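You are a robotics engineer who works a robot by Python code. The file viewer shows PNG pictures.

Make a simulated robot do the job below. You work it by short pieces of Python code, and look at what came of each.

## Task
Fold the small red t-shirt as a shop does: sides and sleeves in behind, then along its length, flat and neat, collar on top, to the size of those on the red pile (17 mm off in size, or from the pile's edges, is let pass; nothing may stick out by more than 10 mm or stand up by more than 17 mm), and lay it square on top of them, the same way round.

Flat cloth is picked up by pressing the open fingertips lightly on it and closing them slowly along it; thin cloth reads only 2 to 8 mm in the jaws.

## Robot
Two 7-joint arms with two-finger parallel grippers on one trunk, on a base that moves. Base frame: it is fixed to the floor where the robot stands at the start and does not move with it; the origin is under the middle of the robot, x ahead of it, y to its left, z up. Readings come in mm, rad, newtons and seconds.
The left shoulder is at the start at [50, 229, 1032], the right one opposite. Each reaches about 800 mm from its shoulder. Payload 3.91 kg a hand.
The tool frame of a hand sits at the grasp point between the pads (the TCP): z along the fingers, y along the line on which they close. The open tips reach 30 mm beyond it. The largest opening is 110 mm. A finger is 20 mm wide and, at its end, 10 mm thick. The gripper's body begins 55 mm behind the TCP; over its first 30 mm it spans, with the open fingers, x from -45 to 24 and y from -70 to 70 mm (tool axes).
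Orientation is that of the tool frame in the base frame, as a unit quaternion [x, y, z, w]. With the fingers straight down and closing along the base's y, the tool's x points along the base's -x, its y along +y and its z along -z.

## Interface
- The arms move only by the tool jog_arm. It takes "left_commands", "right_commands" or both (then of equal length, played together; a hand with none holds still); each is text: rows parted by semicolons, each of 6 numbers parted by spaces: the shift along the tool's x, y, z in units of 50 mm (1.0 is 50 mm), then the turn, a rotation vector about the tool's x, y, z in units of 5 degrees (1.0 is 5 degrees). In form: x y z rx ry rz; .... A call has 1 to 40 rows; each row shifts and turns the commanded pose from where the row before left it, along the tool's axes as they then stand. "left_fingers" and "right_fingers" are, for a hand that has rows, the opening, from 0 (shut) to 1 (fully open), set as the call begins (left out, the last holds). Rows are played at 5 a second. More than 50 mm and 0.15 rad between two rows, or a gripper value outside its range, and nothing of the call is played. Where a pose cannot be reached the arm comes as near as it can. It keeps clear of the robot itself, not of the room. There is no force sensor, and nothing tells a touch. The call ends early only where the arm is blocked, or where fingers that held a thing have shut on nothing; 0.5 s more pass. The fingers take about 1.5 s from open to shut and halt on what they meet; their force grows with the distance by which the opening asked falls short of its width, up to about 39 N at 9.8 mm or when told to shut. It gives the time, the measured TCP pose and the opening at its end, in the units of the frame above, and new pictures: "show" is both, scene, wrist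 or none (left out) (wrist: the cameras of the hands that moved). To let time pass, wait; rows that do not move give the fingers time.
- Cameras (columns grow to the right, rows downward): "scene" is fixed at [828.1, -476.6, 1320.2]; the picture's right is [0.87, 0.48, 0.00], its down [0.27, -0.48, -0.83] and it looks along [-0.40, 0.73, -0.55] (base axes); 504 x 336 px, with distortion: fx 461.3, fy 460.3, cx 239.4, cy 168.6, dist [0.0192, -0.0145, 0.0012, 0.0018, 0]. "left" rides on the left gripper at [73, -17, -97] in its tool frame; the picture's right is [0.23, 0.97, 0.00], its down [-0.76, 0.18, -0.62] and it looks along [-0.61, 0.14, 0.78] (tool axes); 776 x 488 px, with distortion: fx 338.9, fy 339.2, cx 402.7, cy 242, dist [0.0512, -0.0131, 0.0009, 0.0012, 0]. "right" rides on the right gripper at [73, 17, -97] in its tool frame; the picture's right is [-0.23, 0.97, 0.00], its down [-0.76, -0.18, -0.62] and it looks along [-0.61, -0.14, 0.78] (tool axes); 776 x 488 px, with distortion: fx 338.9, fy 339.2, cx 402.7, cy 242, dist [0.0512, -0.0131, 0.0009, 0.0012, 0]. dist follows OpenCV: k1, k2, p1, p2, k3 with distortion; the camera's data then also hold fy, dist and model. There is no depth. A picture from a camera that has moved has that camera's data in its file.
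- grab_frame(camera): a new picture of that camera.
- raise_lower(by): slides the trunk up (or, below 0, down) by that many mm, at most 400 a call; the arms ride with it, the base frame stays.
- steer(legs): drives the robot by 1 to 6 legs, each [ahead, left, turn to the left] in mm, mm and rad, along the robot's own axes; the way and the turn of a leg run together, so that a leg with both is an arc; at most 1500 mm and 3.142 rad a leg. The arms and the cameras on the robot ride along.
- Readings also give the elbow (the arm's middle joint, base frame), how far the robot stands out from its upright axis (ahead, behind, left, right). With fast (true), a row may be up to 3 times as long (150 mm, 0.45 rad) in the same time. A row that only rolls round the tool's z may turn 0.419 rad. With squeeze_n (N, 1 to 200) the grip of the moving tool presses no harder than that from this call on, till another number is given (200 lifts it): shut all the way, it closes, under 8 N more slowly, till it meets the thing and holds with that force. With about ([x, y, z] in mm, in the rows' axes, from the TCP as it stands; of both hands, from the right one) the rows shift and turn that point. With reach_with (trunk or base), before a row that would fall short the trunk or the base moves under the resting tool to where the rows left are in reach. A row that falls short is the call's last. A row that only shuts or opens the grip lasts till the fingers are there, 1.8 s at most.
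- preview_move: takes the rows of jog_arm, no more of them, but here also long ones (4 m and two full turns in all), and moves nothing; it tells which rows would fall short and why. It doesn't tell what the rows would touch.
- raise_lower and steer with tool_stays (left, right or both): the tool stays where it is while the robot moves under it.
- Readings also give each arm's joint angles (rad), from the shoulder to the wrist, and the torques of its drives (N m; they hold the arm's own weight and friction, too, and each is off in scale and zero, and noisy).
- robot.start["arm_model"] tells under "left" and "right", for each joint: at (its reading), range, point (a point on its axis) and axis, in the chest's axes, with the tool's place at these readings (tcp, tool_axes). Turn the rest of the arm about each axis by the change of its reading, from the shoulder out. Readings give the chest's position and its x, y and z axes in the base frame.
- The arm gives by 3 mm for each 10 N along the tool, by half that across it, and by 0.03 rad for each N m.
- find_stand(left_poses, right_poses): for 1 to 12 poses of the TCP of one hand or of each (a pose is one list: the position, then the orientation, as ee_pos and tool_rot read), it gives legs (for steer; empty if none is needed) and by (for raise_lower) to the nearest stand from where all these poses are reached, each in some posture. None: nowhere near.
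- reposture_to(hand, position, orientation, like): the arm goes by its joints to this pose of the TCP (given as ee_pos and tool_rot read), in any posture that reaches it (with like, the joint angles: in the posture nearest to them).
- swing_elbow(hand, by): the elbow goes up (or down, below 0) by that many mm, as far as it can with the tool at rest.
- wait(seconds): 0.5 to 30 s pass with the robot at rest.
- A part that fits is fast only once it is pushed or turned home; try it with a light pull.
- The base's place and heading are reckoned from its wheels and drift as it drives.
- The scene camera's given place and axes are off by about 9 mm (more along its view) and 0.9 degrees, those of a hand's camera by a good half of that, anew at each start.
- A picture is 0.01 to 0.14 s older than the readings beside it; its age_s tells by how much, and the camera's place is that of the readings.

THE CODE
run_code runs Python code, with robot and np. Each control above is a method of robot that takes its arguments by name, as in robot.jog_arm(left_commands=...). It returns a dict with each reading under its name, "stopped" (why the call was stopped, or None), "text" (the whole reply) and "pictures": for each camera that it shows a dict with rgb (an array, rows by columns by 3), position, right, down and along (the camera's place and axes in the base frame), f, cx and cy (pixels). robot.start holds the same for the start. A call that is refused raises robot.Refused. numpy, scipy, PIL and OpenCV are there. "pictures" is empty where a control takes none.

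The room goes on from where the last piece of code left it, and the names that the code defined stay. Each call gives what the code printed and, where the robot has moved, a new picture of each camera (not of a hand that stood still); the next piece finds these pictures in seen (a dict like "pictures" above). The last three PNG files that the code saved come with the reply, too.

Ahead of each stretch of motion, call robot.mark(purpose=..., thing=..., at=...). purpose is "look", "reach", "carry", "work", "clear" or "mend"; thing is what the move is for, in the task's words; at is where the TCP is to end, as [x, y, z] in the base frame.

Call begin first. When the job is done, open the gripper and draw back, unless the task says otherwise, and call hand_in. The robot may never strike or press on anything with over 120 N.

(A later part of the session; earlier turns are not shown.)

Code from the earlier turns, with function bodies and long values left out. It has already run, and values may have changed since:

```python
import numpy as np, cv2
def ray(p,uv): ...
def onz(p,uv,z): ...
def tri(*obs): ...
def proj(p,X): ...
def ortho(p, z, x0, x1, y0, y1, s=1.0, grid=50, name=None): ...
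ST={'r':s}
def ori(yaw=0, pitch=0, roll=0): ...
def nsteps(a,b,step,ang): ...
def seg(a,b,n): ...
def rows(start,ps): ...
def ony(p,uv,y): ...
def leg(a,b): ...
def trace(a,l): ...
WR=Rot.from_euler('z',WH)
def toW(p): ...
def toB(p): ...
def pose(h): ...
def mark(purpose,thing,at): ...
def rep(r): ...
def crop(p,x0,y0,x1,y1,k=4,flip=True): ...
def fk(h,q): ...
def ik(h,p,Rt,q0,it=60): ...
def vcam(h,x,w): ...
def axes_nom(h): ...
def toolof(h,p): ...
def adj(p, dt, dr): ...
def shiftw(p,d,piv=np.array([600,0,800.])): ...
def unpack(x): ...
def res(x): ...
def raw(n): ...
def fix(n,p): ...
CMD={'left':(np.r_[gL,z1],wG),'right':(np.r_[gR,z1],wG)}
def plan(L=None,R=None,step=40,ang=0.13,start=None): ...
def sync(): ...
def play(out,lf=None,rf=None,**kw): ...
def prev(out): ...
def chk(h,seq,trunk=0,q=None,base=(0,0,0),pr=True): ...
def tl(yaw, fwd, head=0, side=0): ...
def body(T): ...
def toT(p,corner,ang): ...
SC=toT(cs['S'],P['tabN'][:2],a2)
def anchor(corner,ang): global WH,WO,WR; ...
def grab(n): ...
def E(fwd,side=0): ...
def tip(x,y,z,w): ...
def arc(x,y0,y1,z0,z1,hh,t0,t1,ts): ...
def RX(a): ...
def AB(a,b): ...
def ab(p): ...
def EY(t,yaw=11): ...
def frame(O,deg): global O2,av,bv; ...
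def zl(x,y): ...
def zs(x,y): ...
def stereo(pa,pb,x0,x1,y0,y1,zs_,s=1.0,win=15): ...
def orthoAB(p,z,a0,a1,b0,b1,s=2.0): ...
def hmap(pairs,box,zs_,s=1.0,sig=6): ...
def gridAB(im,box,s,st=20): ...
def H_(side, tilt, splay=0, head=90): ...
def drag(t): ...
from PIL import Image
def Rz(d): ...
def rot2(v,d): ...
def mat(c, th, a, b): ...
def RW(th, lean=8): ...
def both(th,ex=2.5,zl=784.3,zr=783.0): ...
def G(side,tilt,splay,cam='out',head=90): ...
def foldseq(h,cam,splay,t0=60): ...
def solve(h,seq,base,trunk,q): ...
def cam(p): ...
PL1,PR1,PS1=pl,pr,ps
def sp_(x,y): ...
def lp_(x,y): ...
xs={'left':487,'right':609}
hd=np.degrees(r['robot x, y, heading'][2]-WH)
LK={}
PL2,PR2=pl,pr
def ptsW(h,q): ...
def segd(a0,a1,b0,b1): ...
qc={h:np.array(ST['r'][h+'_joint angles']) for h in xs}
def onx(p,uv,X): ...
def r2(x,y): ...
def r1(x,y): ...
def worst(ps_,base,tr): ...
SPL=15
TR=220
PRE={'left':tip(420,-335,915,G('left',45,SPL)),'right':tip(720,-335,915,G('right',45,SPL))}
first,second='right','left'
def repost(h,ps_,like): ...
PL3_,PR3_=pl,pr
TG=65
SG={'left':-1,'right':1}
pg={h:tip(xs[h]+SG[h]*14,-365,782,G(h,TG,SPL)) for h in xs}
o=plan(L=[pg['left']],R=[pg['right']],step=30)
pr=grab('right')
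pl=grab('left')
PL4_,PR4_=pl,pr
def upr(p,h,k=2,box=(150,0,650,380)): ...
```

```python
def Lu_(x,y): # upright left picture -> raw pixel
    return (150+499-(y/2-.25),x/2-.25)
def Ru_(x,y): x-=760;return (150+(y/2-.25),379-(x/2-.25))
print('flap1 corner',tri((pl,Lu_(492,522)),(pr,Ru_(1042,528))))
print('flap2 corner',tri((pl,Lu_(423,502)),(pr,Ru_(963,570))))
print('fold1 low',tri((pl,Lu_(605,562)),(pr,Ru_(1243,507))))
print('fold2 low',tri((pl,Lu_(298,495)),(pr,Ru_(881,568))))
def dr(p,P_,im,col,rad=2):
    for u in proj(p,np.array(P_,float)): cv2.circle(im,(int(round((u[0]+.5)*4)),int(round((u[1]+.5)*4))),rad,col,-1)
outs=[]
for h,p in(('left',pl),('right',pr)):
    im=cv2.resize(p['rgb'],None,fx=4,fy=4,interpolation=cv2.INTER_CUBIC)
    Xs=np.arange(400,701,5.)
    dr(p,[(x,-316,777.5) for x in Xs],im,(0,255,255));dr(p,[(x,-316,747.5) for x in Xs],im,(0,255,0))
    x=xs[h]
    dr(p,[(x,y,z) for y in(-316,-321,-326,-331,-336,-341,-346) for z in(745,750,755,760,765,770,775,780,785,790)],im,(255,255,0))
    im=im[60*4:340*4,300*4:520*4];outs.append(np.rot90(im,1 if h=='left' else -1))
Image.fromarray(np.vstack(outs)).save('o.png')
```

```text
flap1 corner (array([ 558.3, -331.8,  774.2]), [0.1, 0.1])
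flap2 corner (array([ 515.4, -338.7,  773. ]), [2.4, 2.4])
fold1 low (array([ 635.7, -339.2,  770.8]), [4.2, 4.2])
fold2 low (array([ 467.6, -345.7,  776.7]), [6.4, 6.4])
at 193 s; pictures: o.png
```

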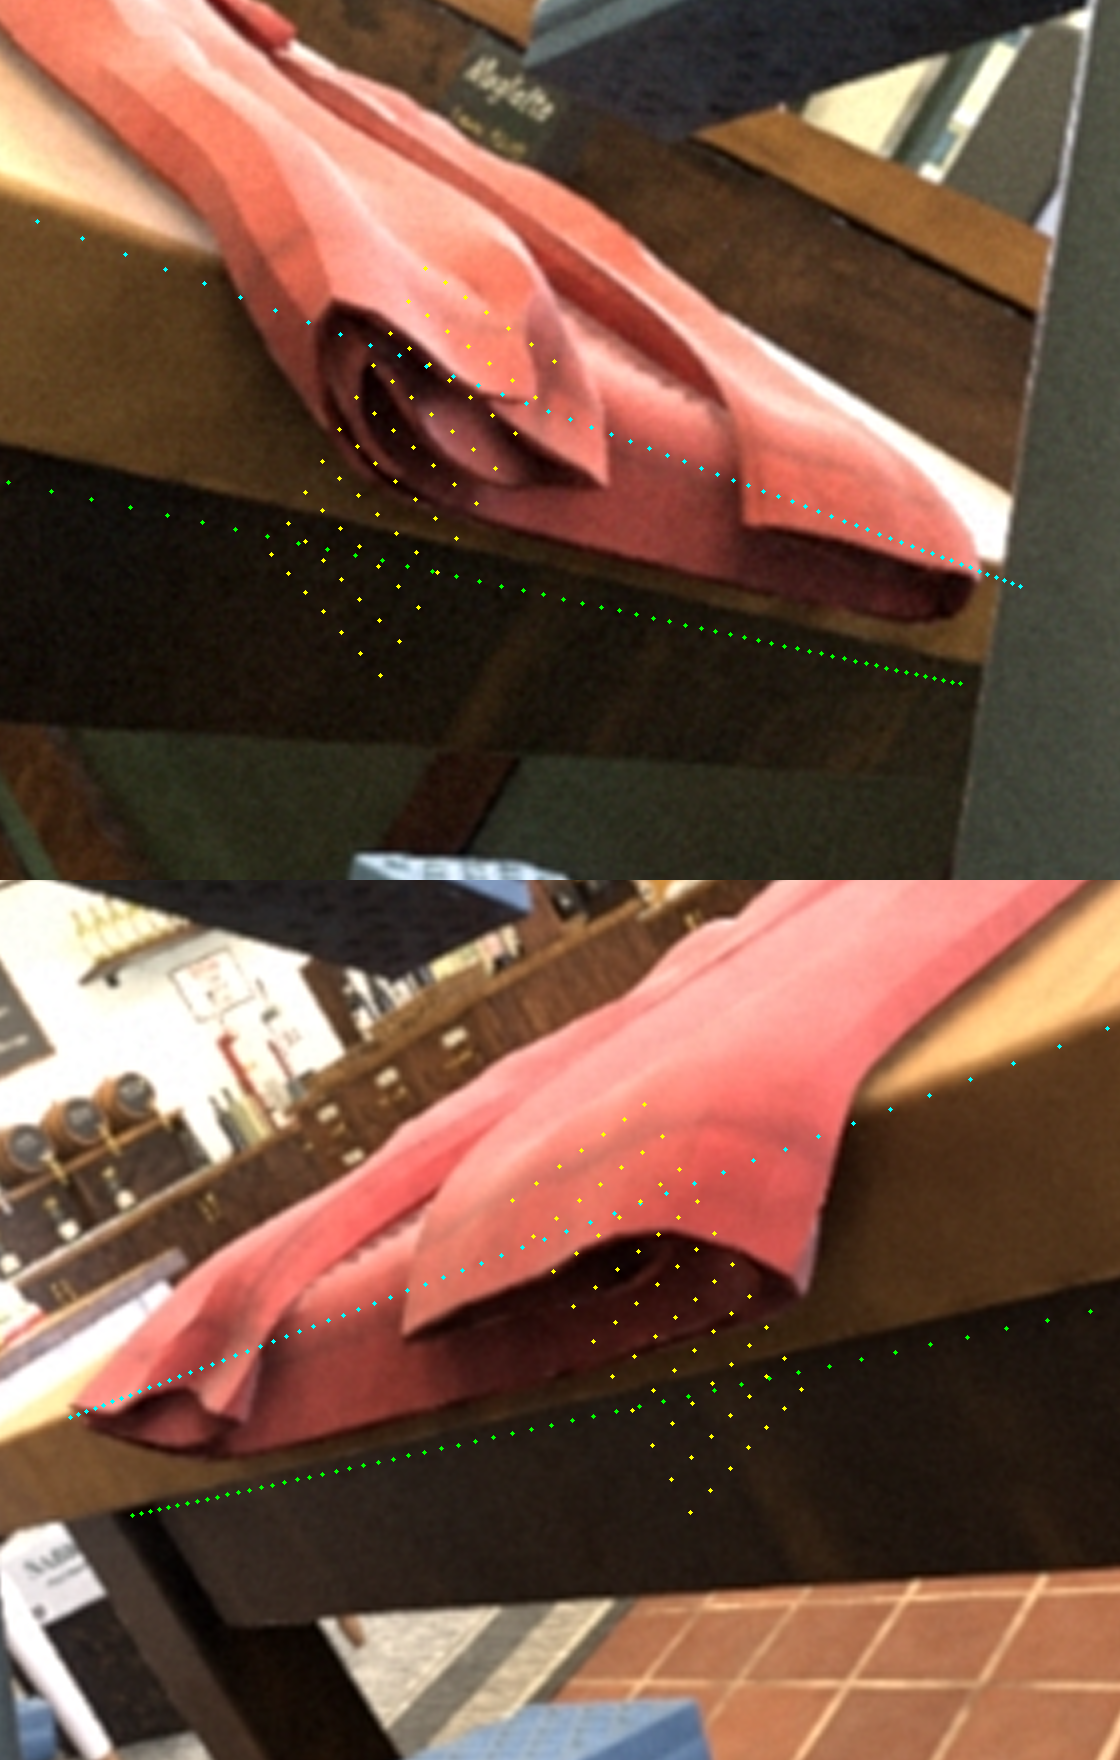

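```python
def edgeY(p,z,X0,X1,y0=-345,y1=-285):
    ys=np.arange(y0,y1,.25);Xs=np.linspace(X0,X1,15)
    P_=np.array([(x,y,z) for x in Xs for y in ys]);uv=proj(p,P_).astype(np.float32)
    v=cv2.remap(p['rgb'],uv[:,0].reshape(len(Xs),-1),uv[:,1].reshape(len(Xs),-1),cv2.INTER_LINEAR).astype(float).mean(0)[:,1]
    g=np.gradient(cv2.GaussianBlur(v[:,None],(0,0),4).ravel());return ys[g.argmax()],v
for h,(pa,pb),(X0,X1) in(('left',(PL3_,PL4_),(428,445)),('right',(PR3_,PR4_),(648,668))):
    print(h,pa['position'].round(),pb['position'].round())
    for z in(776,778,780,782,784): print(z,edgeY(pa,z,X0,X1)[0],edgeY(pb,z,X0,X1)[0])
print([edgeY(p,778,X0,X1)[0] for p,X0,X1 in((PL2,330,430),(PR2,660,760),(PR1,660,760))])
print(edgeY(PL4_,780,428,445)[1][::8].round());print(edgeY(PL3_,780,428,445)[1][::8].round())
```

```text
left [ 318. -418.  974.] [ 372. -464.  810.]
776 -311.75 -298.5
778 -312.75 -308.25
780 -313.75 -310.75
782 -315.0 -321.25
784 -316.0 -331.25
right [ 823. -414.  973.] [ 726. -460.  809.]
776 -314.25 -300.5
778 -315.25 -310.25
780 -316.25 -319.75
782 -317.25 -329.5
784 -318.25 -338.5
[np.float64(-315.5), np.float64(-315.75), np.float64(-312.5)]
[ 62.  63.  64.  64.  65.  67.  69.  71.  73.  75.  77.  83.  96. 117. 142. 165. 187. 210. 236. 250. 252. 252. 252. 251. 252. 251. 251. 252. 252. 252.]
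[ 40.  41.  61.  41.  41.  43.  42.  43.  43.  48.  63.  61.  60.  65.  63.  80. 165. 213. 218. 218. 217. 217. 219. 219. 220. 219. 219. 219. 220. 220.]
at 193 s; pictures: none, as the robot has not moved
```

```python
SPL=10;xs={'left':485,'right':607}
FACE={'left':-314.5,'right':-316.0};TOP={'left':781.0,'right':779.5}
def scoop(h,y,zl,w,tilt=90): # y: tip centre's distance from the face; zl: lower pad above the table top
    return tip(xs[h],FACE[h]-y,TOP[h]+zl+w/2,G(h,tilt,SPL))
W_=50
o=plan(L=[scoop('left',42,-32,W_),scoop('left',6,-31,W_)],R=[scoop('right',42,-32,W_),scoop('right',6,-31,W_)],step=[20,12],ang=0.1);prev(o)
mark('reach','small red t-shirt',o['left'][-1][0])
r=play(o,lf=W_/110,rf=W_/110)
pr=grab('right');pl=grab('left');PL5_,PR5_=pl,pr
Image.fromarray(np.hstack([upr(pl,'left',3,(260,60,540,320)),upr(pr,'right',3,(260,60,540,320))])).save('l.png')
```

```text
left hand would fall short: row 4, 5 (row 4: the arm would meet the robot's body; short by 3.0 mm and 0.052 rad; another posture of the arm reaches the last pose; with reach_with the robot looks for a place from which the rows are in reach)
right hand would fall short: row 4, 5 (row 4: the arm would meet the robot's body; short by 3.0 mm and 0.052 rad; another posture of the arm reaches the last pose; with reach_with the robot looks for a place from which the rows are in reach)
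t 194.2 stopped: None
  left [ 475.8 -387.5  780.6] z [ 0.2   0.97 -0.14] y [-0.    0.14  0.99] w 50.3 q [0.309, 0.485, -1.592, 1.473, -1.299, -1.175, 0.578] elb [ 198. -620.  982.]
  right [ 618.3 -389.1  779.8] z [-0.2   0.97 -0.14] y [-0.   -0.14 -0.99] w 50.1 q [0.288, 0.449, -1.566, 1.452, -1.312, -1.166, 0.557] elb [ 898. -626.  976.]
  base [ 554.6 -753.8    0. ] 90.14 chest [ 552.6 -757.2 1252. ]
   left off aim [ -4.  -37.5   5.6] 8.4 tq [4.26, 0.72, 2.7, 1.26]
   right off aim [  6.1 -37.6   6.3] 8.2 tq [4.4, -1.03, 2.29, 4.2]
at 194 s; pictures: scene, right, left, l.png
```

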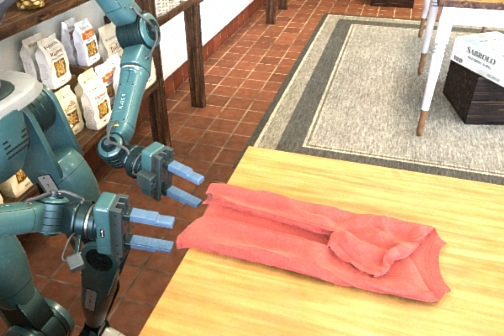

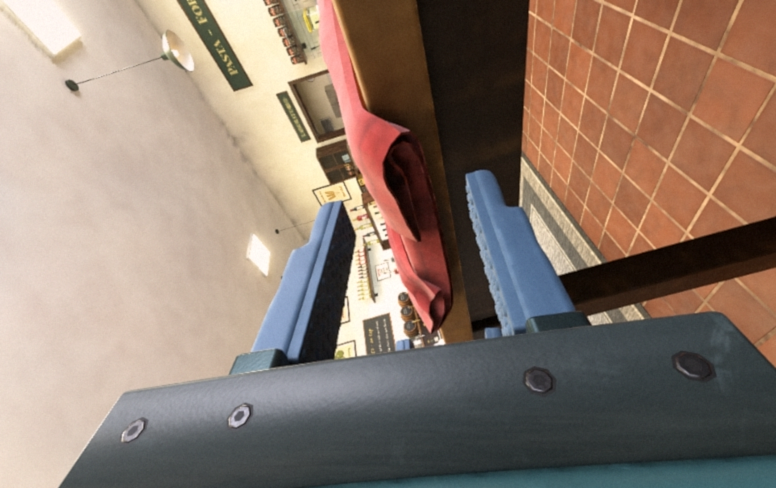

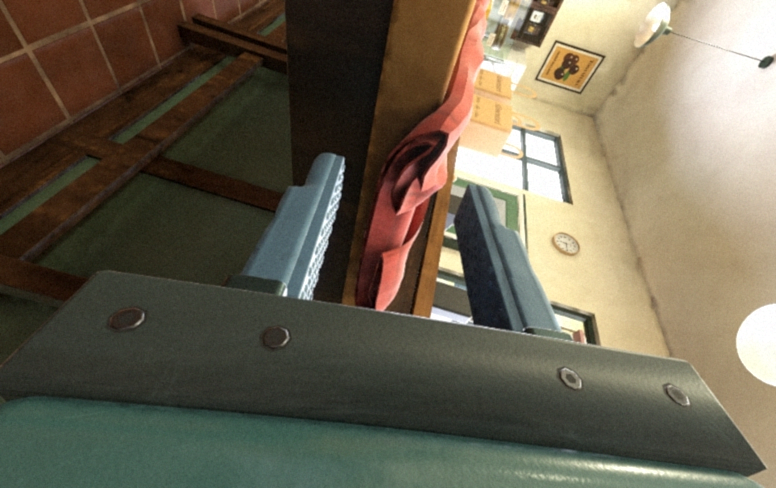

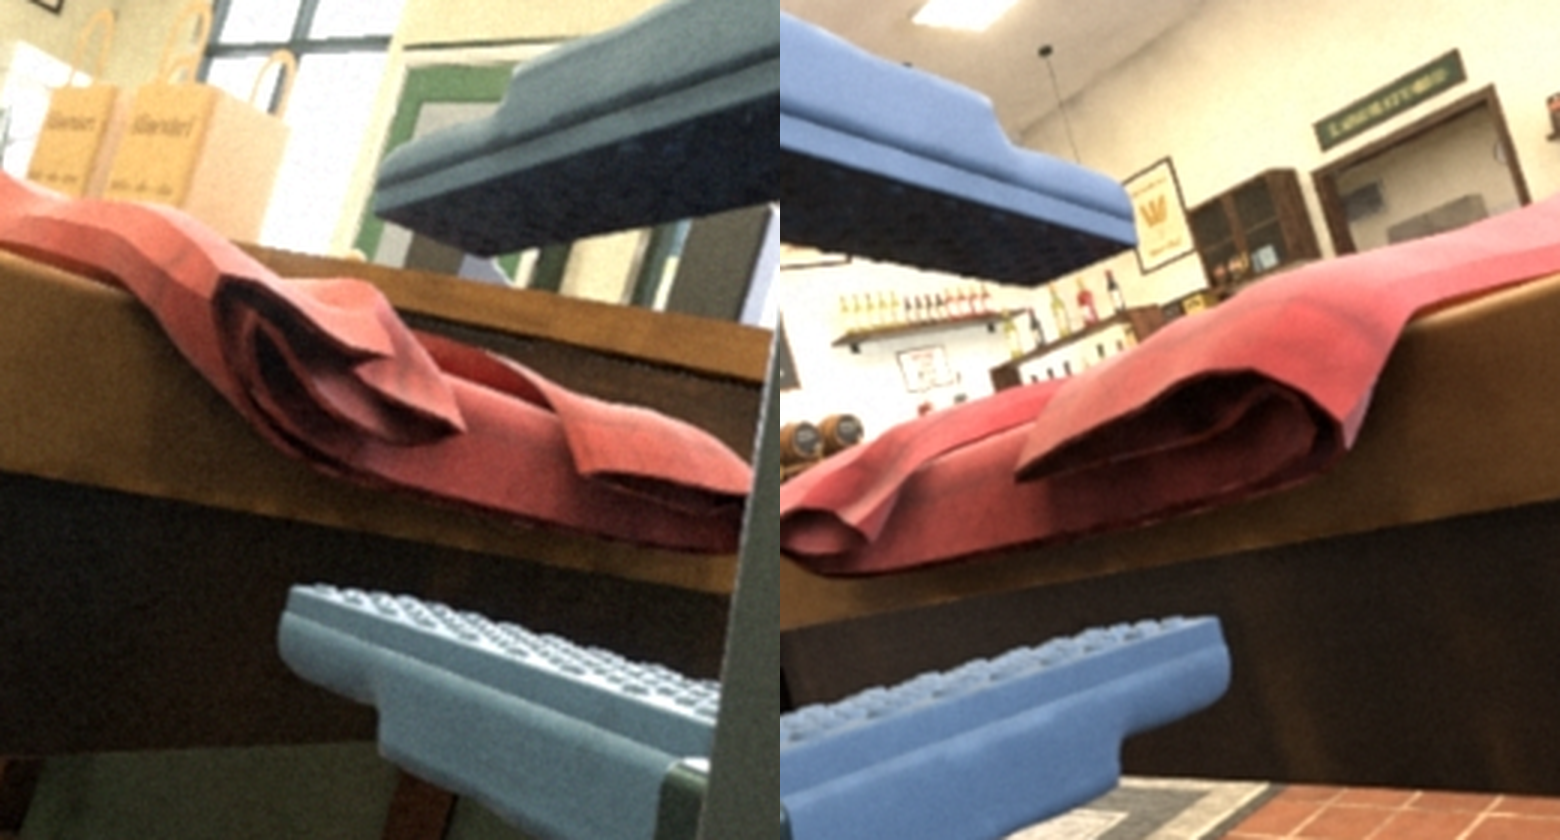

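```python
sync()
def ok(out):
    t_=robot.preview_move(**{h+'_commands':rows(CMD[h],ps) for h,ps in out.items()})['text'];print(t_);return 'every row is in reach' in t_
def scoop(h,y,zl,w,tilt=90): # y, zl: lower pad's tip from the face and above the table top
    g=G(h,tilt,SPL);a_=np.radians(tilt)
    return tip(xs[h],FACE[h]-y+w/2*np.cos(a_),TOP[h]+zl+w/2*np.sin(a_),g)
for tl_ in(90,86,82):
    wp=lambda h:[scoop(h,30,-30,W_,82),scoop(h,5,-29,W_,tl_),scoop(h,5,-20,W_,tl_),scoop(h,12,-6,W_,tl_),scoop(h,5,-1,W_,tl_),scoop(h,5,1,0,tl_)]
    print(tl_);ok(plan(L=wp('left'),R=wp('right'),step=12,ang=0.1))
```

```text
90
every row is in reach
86
every row is in reach
82
every row is in reach
at 194 s; pictures: scene
```

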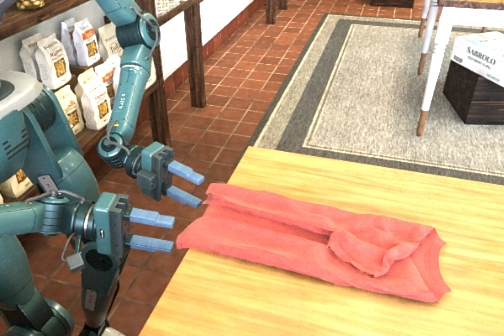

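```python
TG=88
wp=lambda h:[scoop(h,30,-31,W_,82),scoop(h,5.5,-30,W_,TG)]
o=plan(L=wp('left'),R=wp('right'),step=12,ang=0.1)
if ok(o):
    mark('reach','small red t-shirt',o['left'][-1][0]);r=play(o)
pr=grab('right');pl=grab('left');PL6_,PR6_=pl,pr
Image.fromarray(np.hstack([upr(pl,'left',3,(260,60,540,320)),upr(pr,'right',3,(260,60,540,320))])).save('l.png')
```

```text
every row is in reach
t 195.5 stopped: None
  left [ 479.3 -348.8  777.6] z [ 0.17  0.98 -0.03] y [0.   0.03 1.  ] w 50.3 q [0.349, 0.387, -1.571, 1.276, -1.382, -1.199, 0.681] elb [ 226. -605.  975.]
  right [ 612.2 -350.5  774.6] z [-0.18  0.98 -0.03] y [-0.   -0.03 -1.  ] w 50.1 q [0.335, 0.346, -1.55, 1.244, -1.398, -1.182, 0.672] elb [ 868. -610.  970.]
  base [ 554.6 -753.8    0. ] 90.14 chest [ 552.6 -757.3 1252. ]
   left off aim [-0.4 -0.1  0.6] 0.4 tq [5.26, -0.38, 2.66, 1.05]
   right off aim [-0.  -0.3 -0.9] 0.3 tq [6.31, -1.66, 2.81, 3.57]
at 195 s; pictures: scene, right, left, l.png
```

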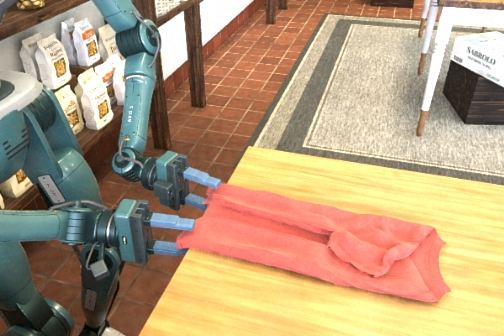

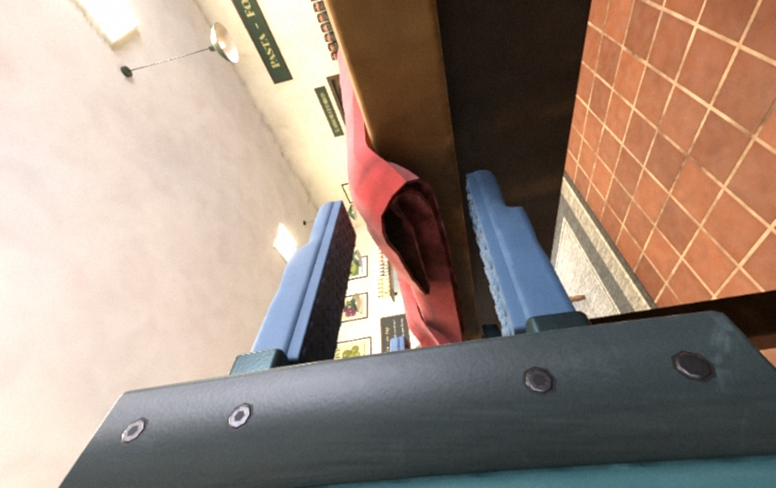

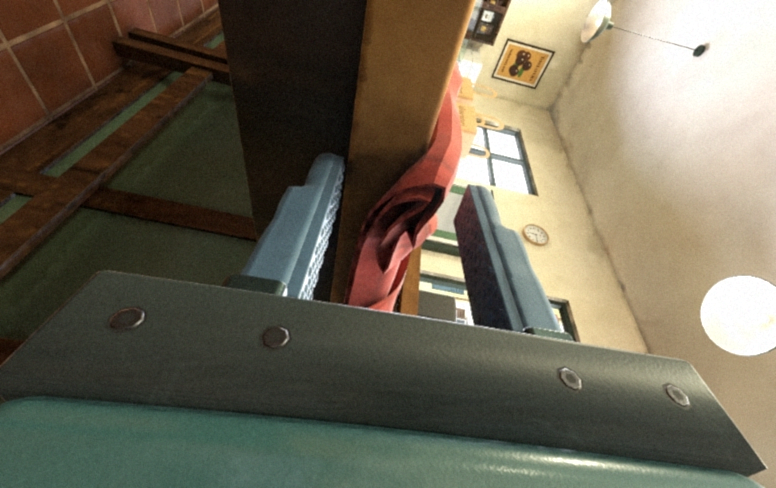

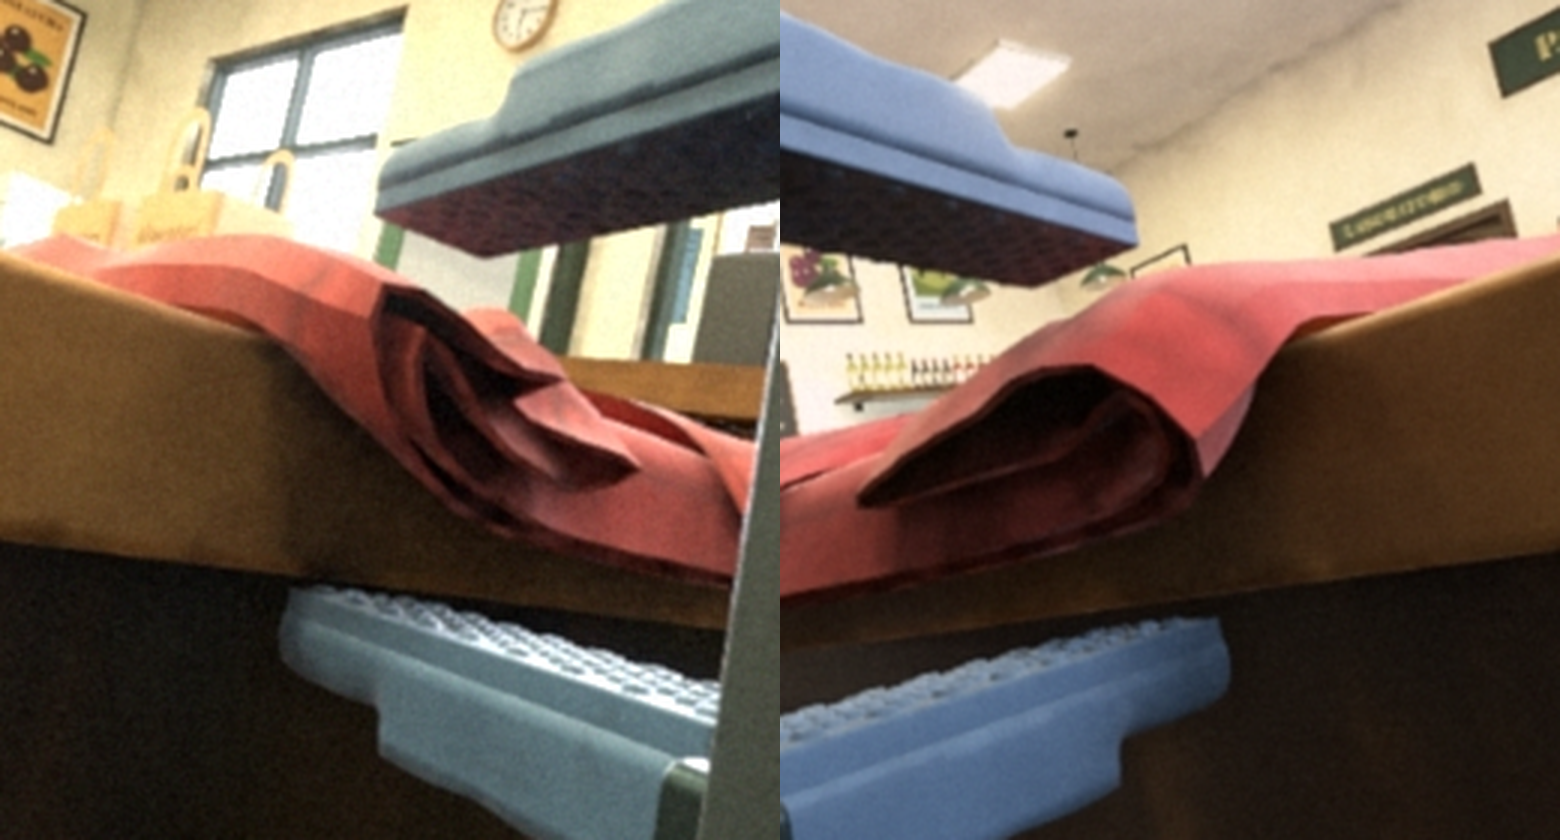

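```python
pts_=[(5,-21),(7.5,-15),(10,-9),(10,-3.5),(5.5,-0.5)]
o={h:[scoop(h,y,z,W_,TG) for y,z in pts_] for h in xs}
if ok(o):
    mark('reach','small red t-shirt',o['left'][-1][0]);r=play(o)
pr=grab('right');pl=grab('left');PL7_,PR7_=pl,pr
Image.fromarray(np.hstack([upr(pl,'left',3,(260,60,540,320)),upr(pr,'right',3,(260,60,540,320))])).save('l.png')
```

```text
every row is in reach
t 197.0 stopped: None
  left [ 478.6 -348.3  806.9] z [ 0.17  0.98 -0.03] y [-0.    0.03  1.  ] w 50.4 q [0.354, 0.449, -1.545, 1.431, -1.342, -1.19, 0.576] elb [ 207. -605.  982.]
  right [ 611.9 -351.3  804.7] z [-0.18  0.98 -0.04] y [-0.   -0.04 -1.  ] w 50.1 q [0.354, 0.407, -1.55, 1.407, -1.34, -1.19, 0.562] elb [ 886. -606.  977.]
  base [ 554.6 -753.8    0. ] 90.14 chest [ 552.6 -757.2 1251.7]
   left off aim [-1.2  0.3  0.4] 0.3 tq [4.99, 0.28, 2.41, 1.22]
   right off aim [-0.3 -1.1 -0.3] 0.3 tq [6.37, -0.56, 3.43, 3.8]
at 197 s; pictures: scene, right, left, l.png
```

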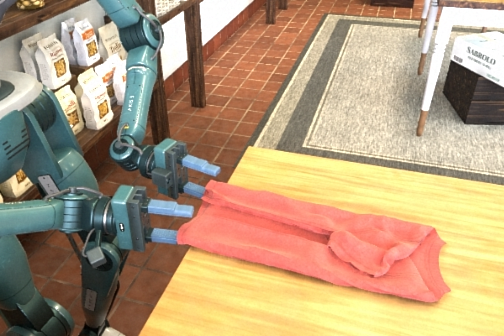

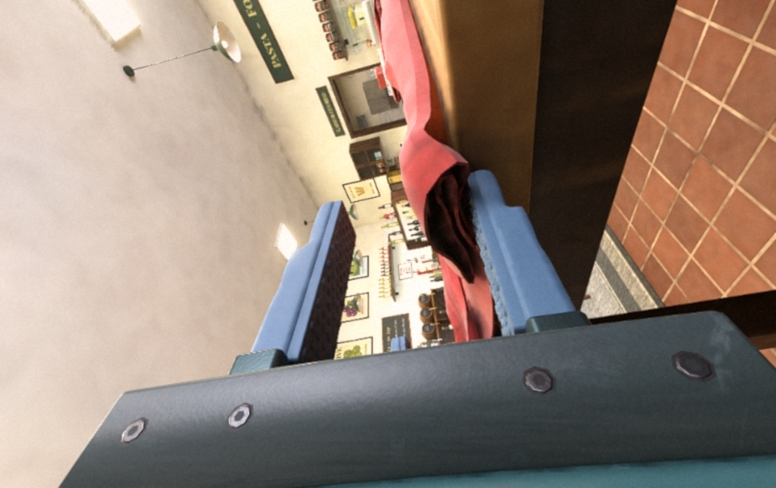

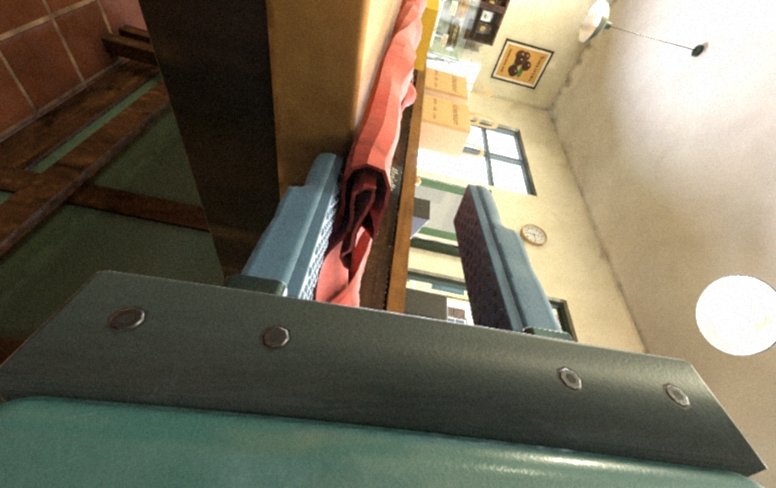

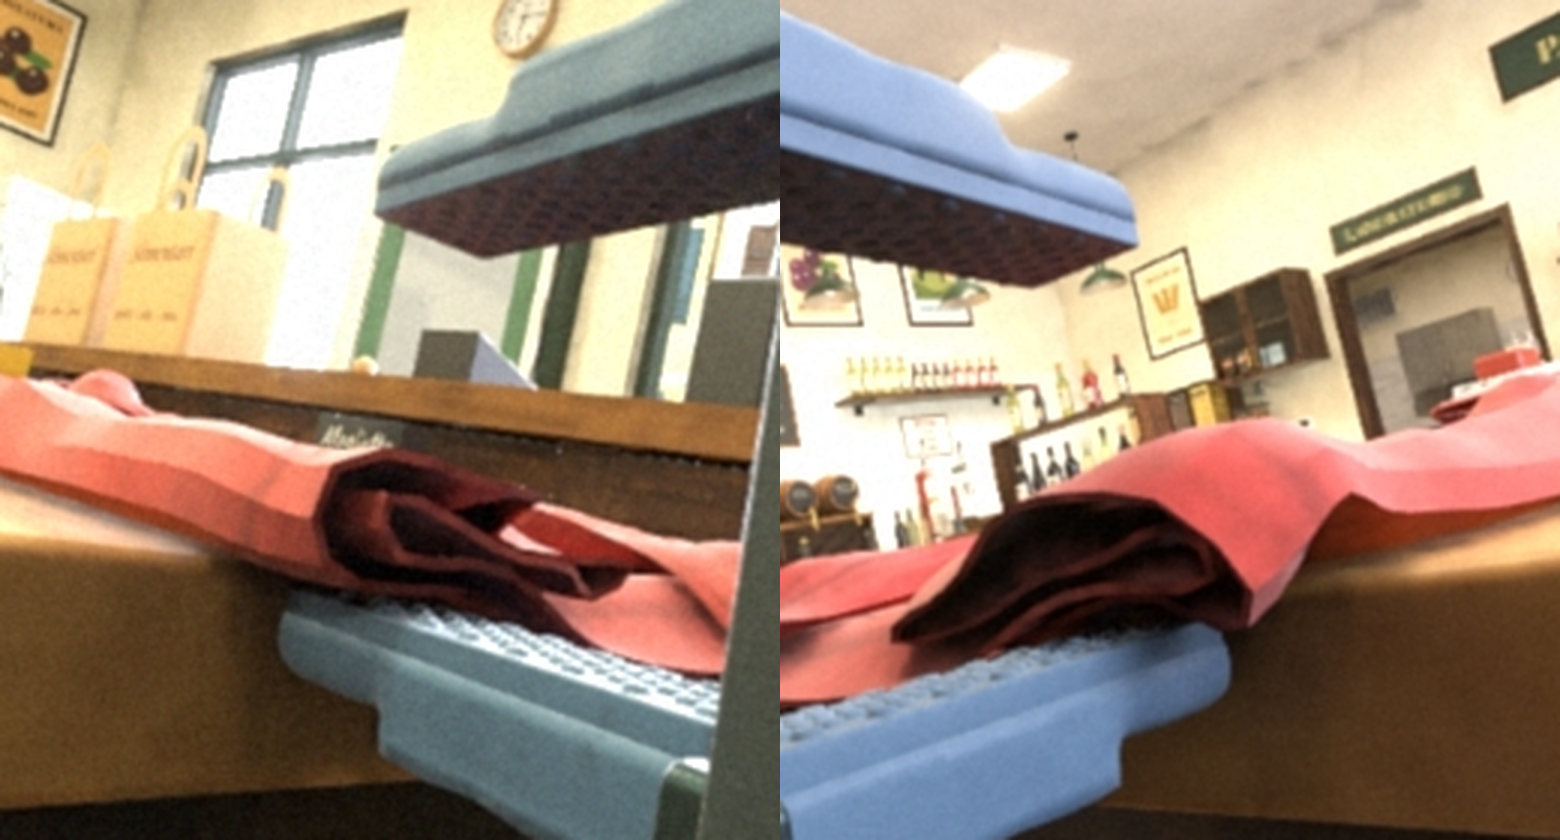

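```python
def padpts(h,w,lower=True):
    p0,w0=pose(h);sg=-1 if (w0.apply([0,1,0])[2]>0)==lower else 1
    return [p0+w0.apply([x,sg*w/2,30-d]) for x in(-10,10) for d in(0,5,10,15,20,25,30)]
def ovl(k=8,w=None):
    outs=[]
    for h,p in(('left',pl),('right',pr)):
        im=cv2.resize((255*(p['rgb']/255.)**.65).astype(np.uint8),None,fx=k,fy=k,interpolation=cv2.INTER_CUBIC)
        for i,u in enumerate(proj(p,np.array(padpts(h,w or ST['r'][h+'_width'])))): cv2.circle(im,(int((u[0]+.5)*k),int((u[1]+.5)*k)),3,(255,255,0) if i>=7 else (0,255,0),-1)
        b=(320,120,420,300) if h=='left' else (390,120,500,310)
        im=im[b[1]*k:b[3]*k,b[0]*k:b[2]*k];im=np.rot90(im,1 if h=='left' else -1);outs.append(im[:,:1440])
    return np.vstack(outs)
Image.fromarray(ovl()).save('o.png');ps=grab('scene');Image.fromarray(crop(ps,140,155,260,265,8,False)).save('s.png')
```

```text
at 197 s; pictures: o.png, s.png
```

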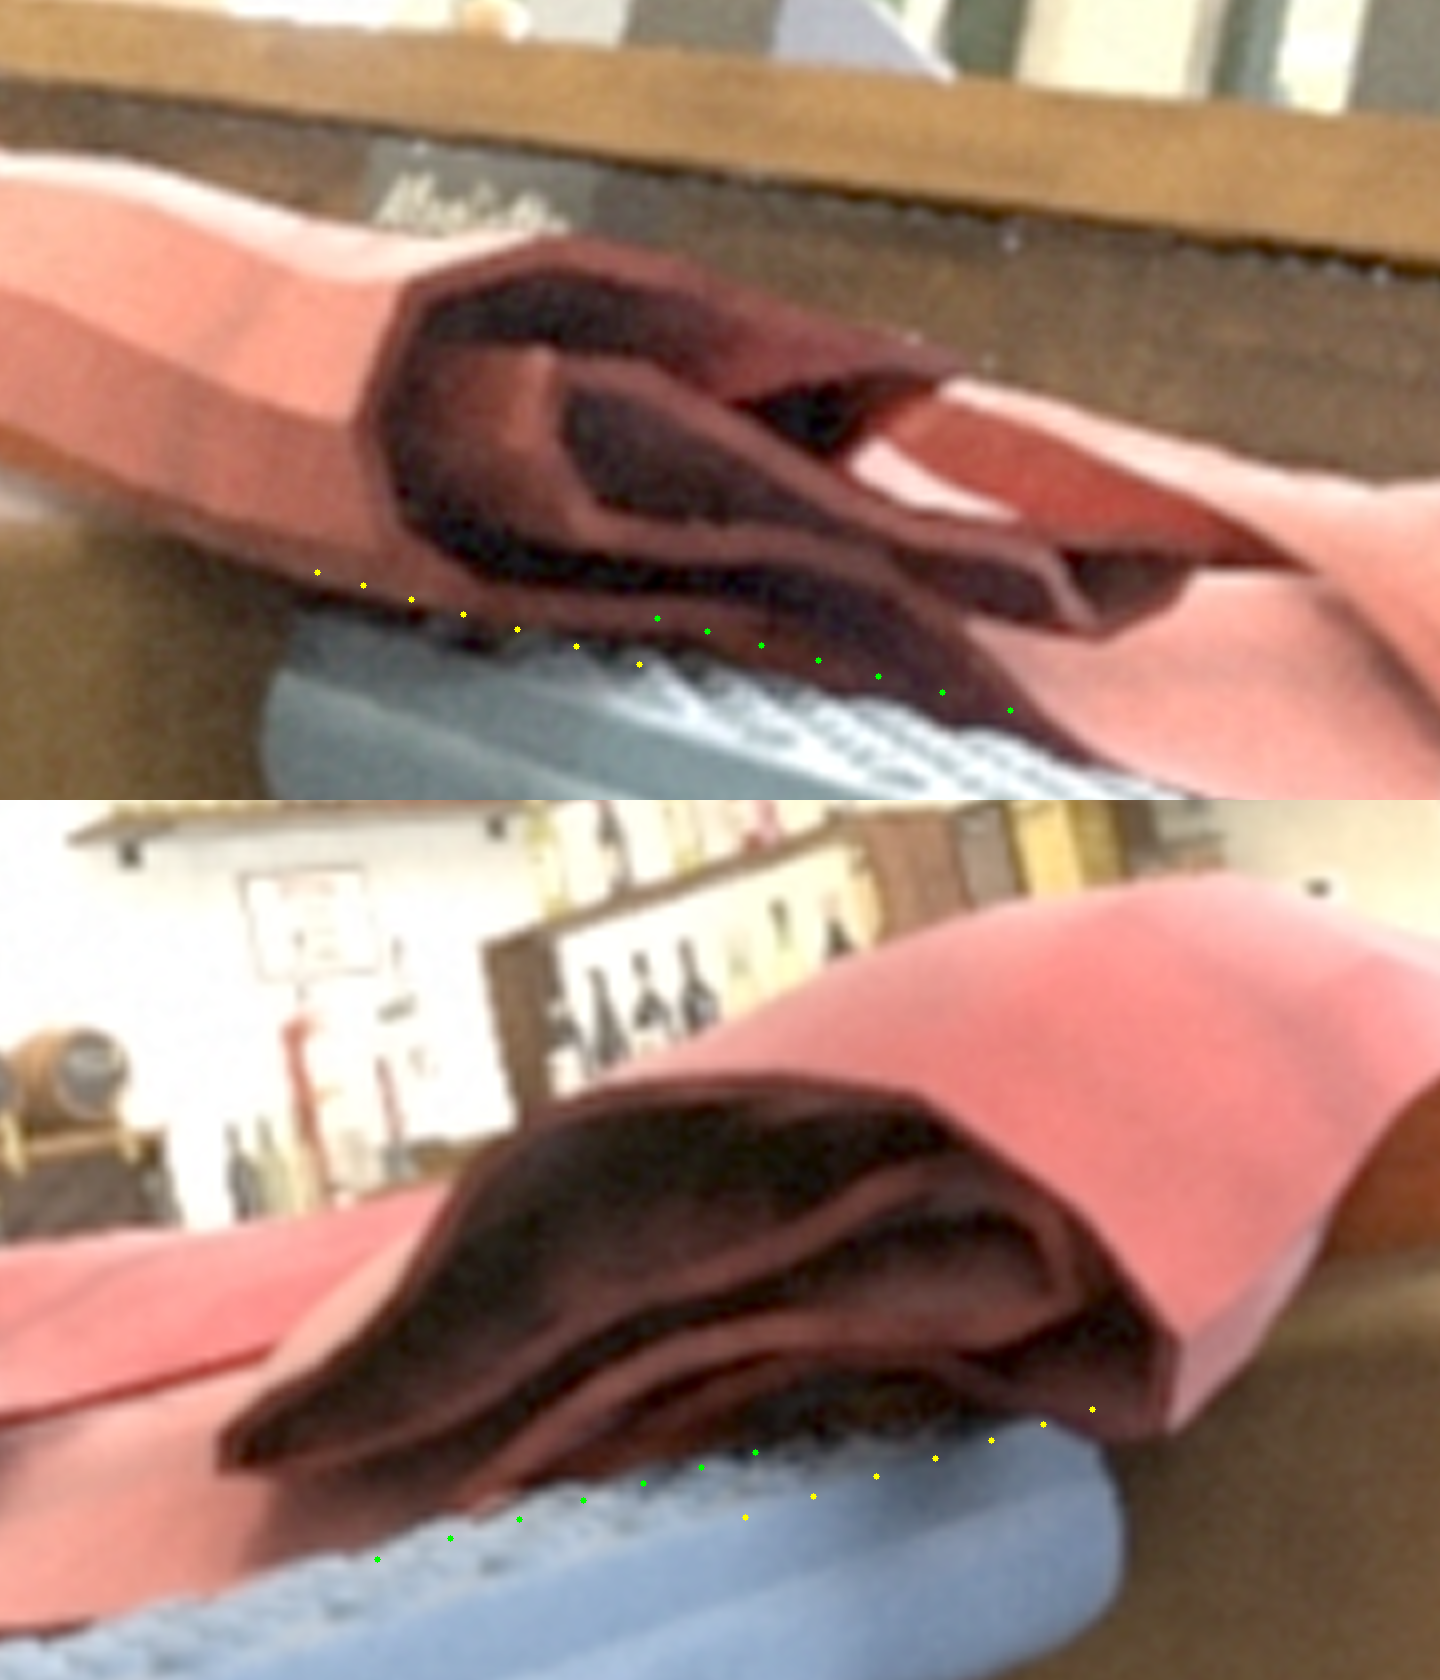

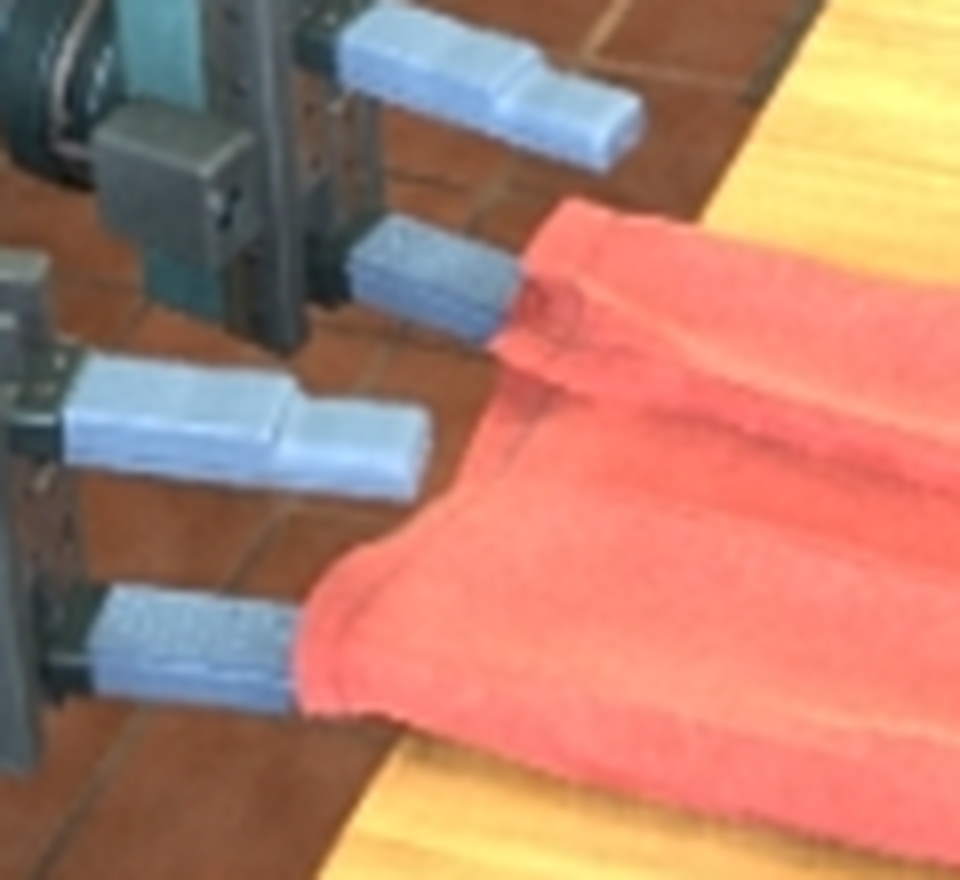

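```python
mark('reach','small red t-shirt',scoop('left',5,-1,4,TG)[0])
r=play({h:[scoop(h,5,-2,26,TG)] for h in xs},lf=26/110,rf=26/110)
r=play({h:[scoop(h,4.5,-1.5,15,TG),scoop(h,4.5,-1,4,TG),scoop(h,4.5,-1,4,TG),scoop(h,4.5,-1,4,TG),scoop(h,4.5,-1,4,TG)] for h in xs},lf=0,rf=0,squeeze_n=7)
pr=grab('right');pl=grab('left');PL8_,PR8_=pl,pr
Image.fromarray(np.hstack([upr(pl,'left',3,(260,60,540,320)),upr(pr,'right',3,(260,60,540,320))])).save('l.png')
ps=grab('scene');Image.fromarray(crop(ps,140,155,260,265,8,False)).save('s.png')
```

```text
t 198.0 stopped: None
  left [ 479.8 -348.9  793.6] z [ 0.17  0.98 -0.03] y [0.   0.03 1.  ] w 26.4 q [0.361, 0.419, -1.571, 1.361, -1.351, -1.204, 0.623] elb [ 216. -603.  980.]
  right [ 611.7 -350.7  790.9] z [-0.18  0.98 -0.03] y [-0.   -0.03 -1.  ] w 26.0 q [0.349, 0.38, -1.555, 1.333, -1.363, -1.189, 0.611] elb [ 878. -607.  975.]
  base [ 554.6 -753.8    0. ] 90.14 chest [ 552.6 -757.2 1252.1]
   left off aim [ 0.  -0.3  0.6] 0.3 tq [4.85, 0.1, 2.56, 1.12]
   right off aim [-0.5 -0.6 -0.6] 0.2 tq [5.93, -0.77, 2.94, 4.27]
t 199.8 stopped: None
  left [ 479.1 -348.6  784.5] z [ 0.17  0.98 -0.03] y [-0.    0.03  1.  ] w 4.5 q [0.356, 0.401, -1.573, 1.312, -1.363, -1.203, 0.658] elb [ 221. -604.  977.]
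  right [ 611.6 -350.6  782.5] z [-0.18  0.98 -0.03] y [-0.   -0.03 -1.  ] w 4.5 q [0.344, 0.358, -1.56, 1.279, -1.382, -1.192, 0.649] elb [ 872. -608.  972.]
  base [ 554.6 -753.8    0. ] 90.14 chest [ 552.7 -757.5 1252.1]
   left off aim [-0.7 -0.2  1.5] 0.4 tq [4.13, -0.46, 2.03, 0.63]
   right off aim [-0.6 -0.6  1. ] 0.5 tq [4.78, -1.13, 2.16, 3.1]
at 200 s; pictures: scene, right, left, l.png, s.png
```

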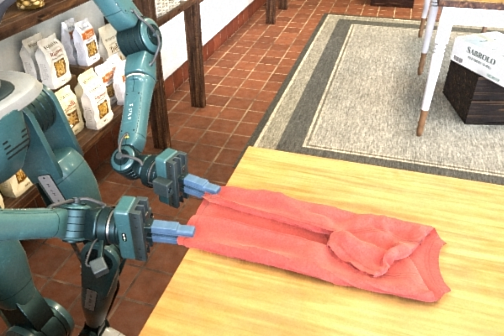

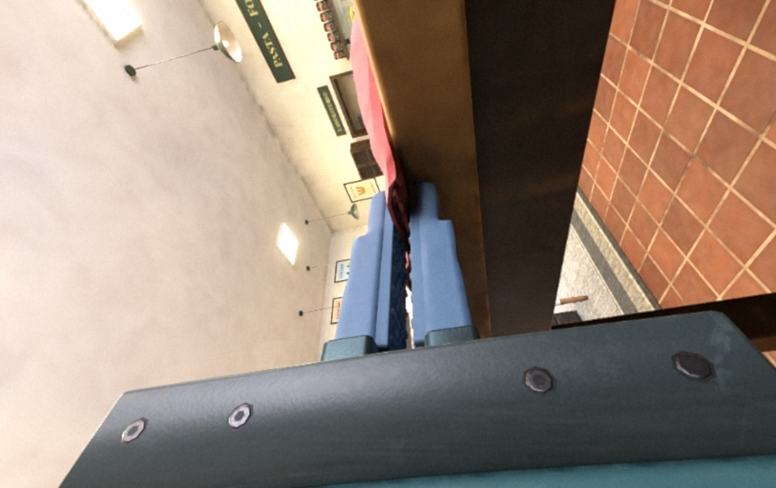

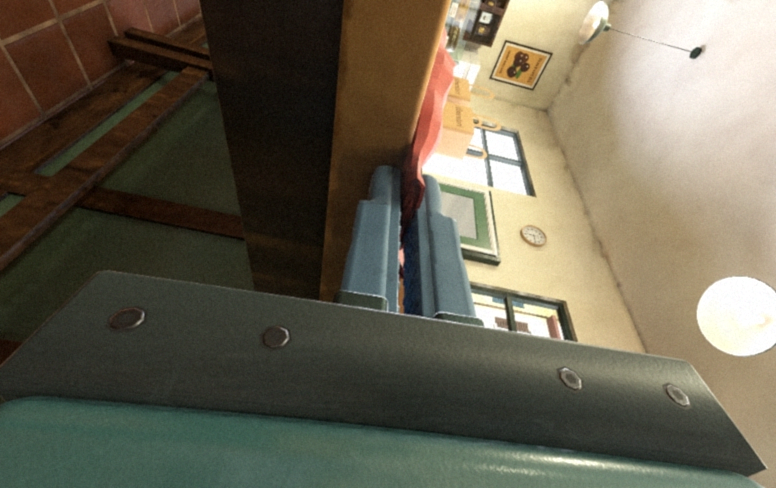

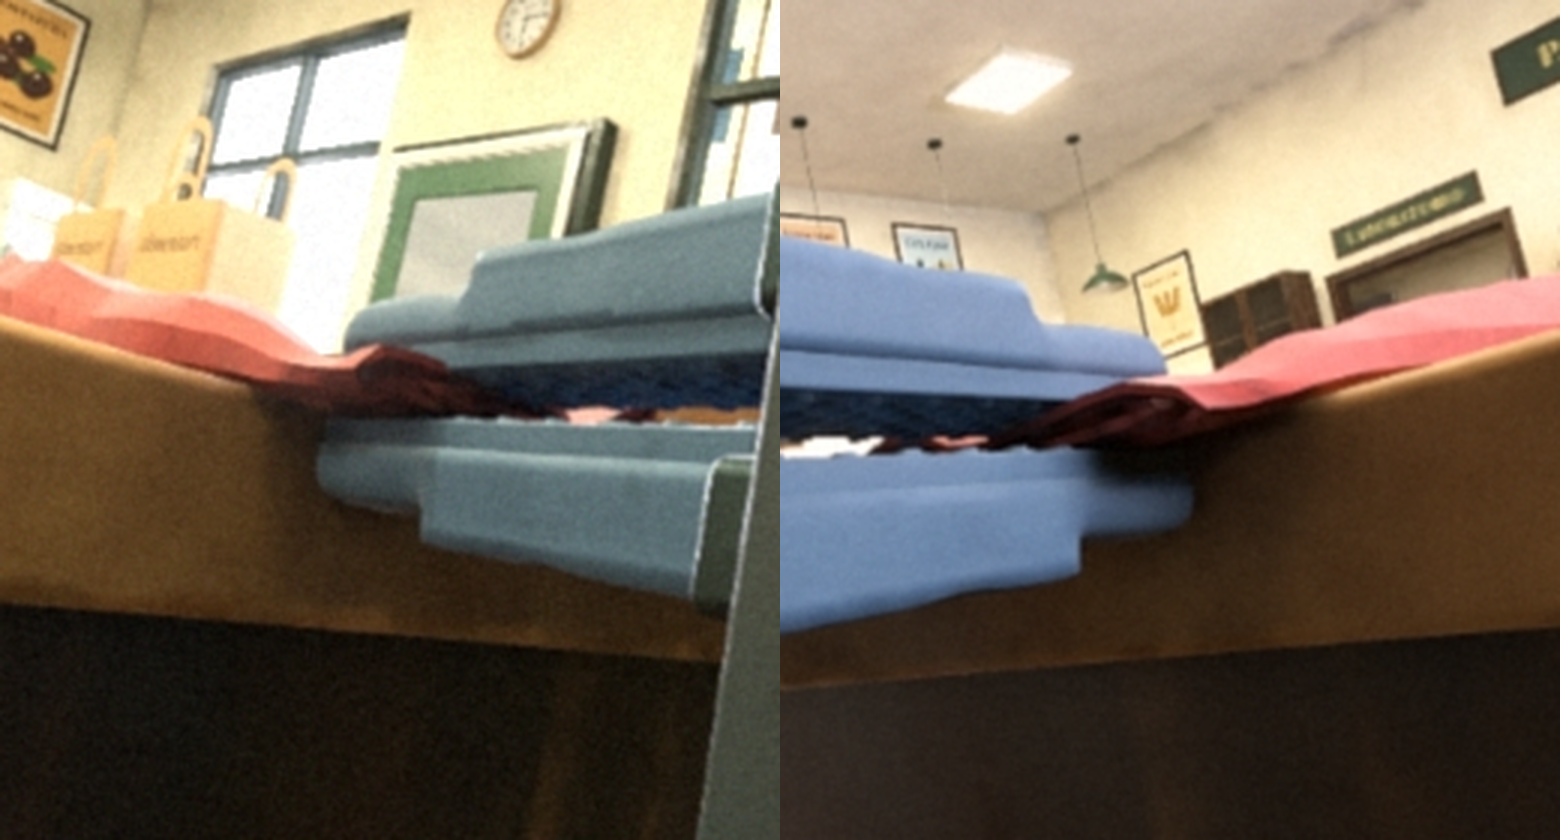

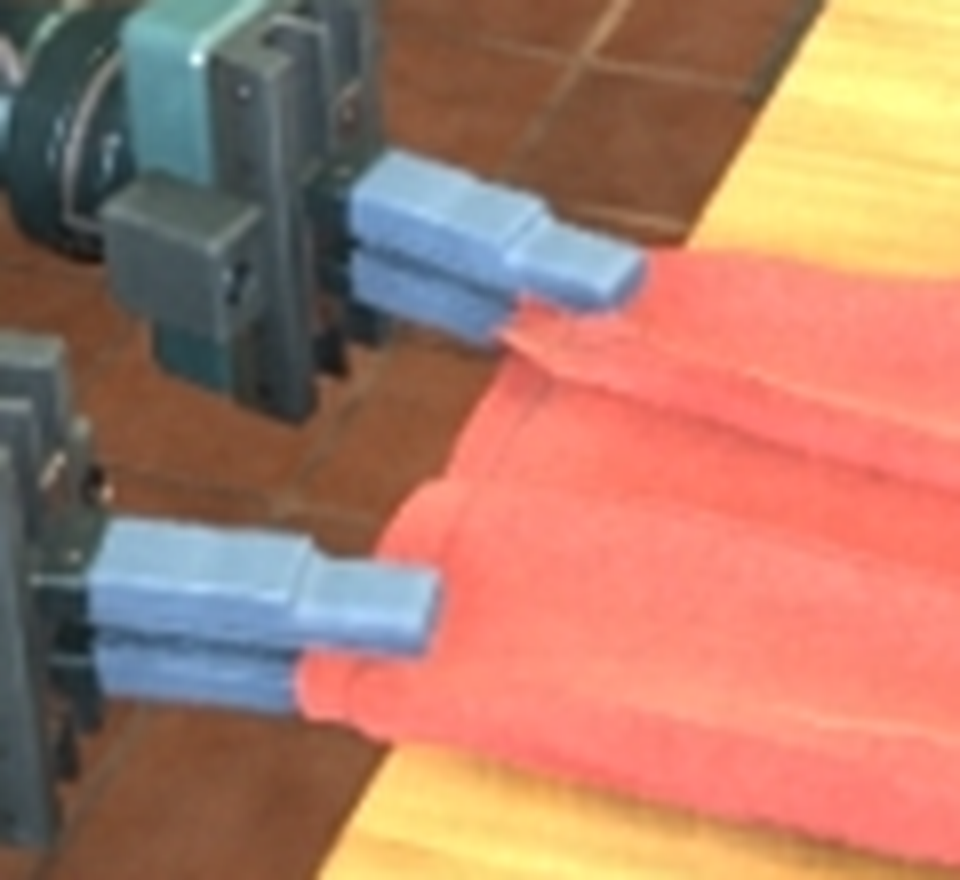

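```python
DY={'left':0.7,'right':-0.7};DZ={'left':0.7,'right':-0.7}
def hp(h,y,z,t,dx=0): return tip(xs[h]+dx,y+DY[h],z+DZ[h],G(h,t,SPL))
path=[(-319.7,782,TG),(-319.7,782,TG),(-320.5,800,72),(-323,835,52),(-329,885,34),(-338,955,18)]
o=plan(L=[hp('left',*p_) for p_ in path],R=[hp('right',*p_) for p_ in path],step=22,ang=0.11);print(len(o['left']))
if ok(o):
    mark('work','small red t-shirt',o['left'][-1][0]);r=play(o,lf=0,rf=0,squeeze_n=20)
pr=grab('right');pl=grab('left');ps=grab('scene');PL9_,PR9_,PS9_=pl,pr,ps
Image.fromarray(np.hstack([upr(pl,'left',2),upr(pr,'right',2)])).save('l.png')
Image.fromarray(crop(ps,120,40,440,320,3,False)).save('s.png')
```

```text
16
every row is in reach
t 203.7 stopped: None
  left [ 478.5 -347.3  985.2] z [ 0.18  0.31 -0.93] y [-0.    0.95  0.31] w 4.5 q [0.881, 0.59, -1.133, 2.11, 0.826, -1.59, -0.312] elb [ 167. -494. 1089.]
  right [ 611.6 -348.2  982.5] z [-0.17  0.3  -0.94] y [ 0.   -0.95 -0.31] w 4.2 q [0.834, 0.506, -1.091, 2.077, 0.777, -1.653, -0.339] elb [ 918. -495. 1071.]
  base [ 554.6 -753.8    0. ] 90.14 chest [ 552.6 -757.  1252. ]
   left off aim [-1.3 -0.9  1.4] 0.4 tq [8.34, 0.52, 5.04, 0.15]
   right off aim [-0.6 -0.4  0.1] 0.3 tq [10.32, -0.78, 5.23, 3.02]
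at 204 s; pictures: scene, right, left, l.png, s.png
```

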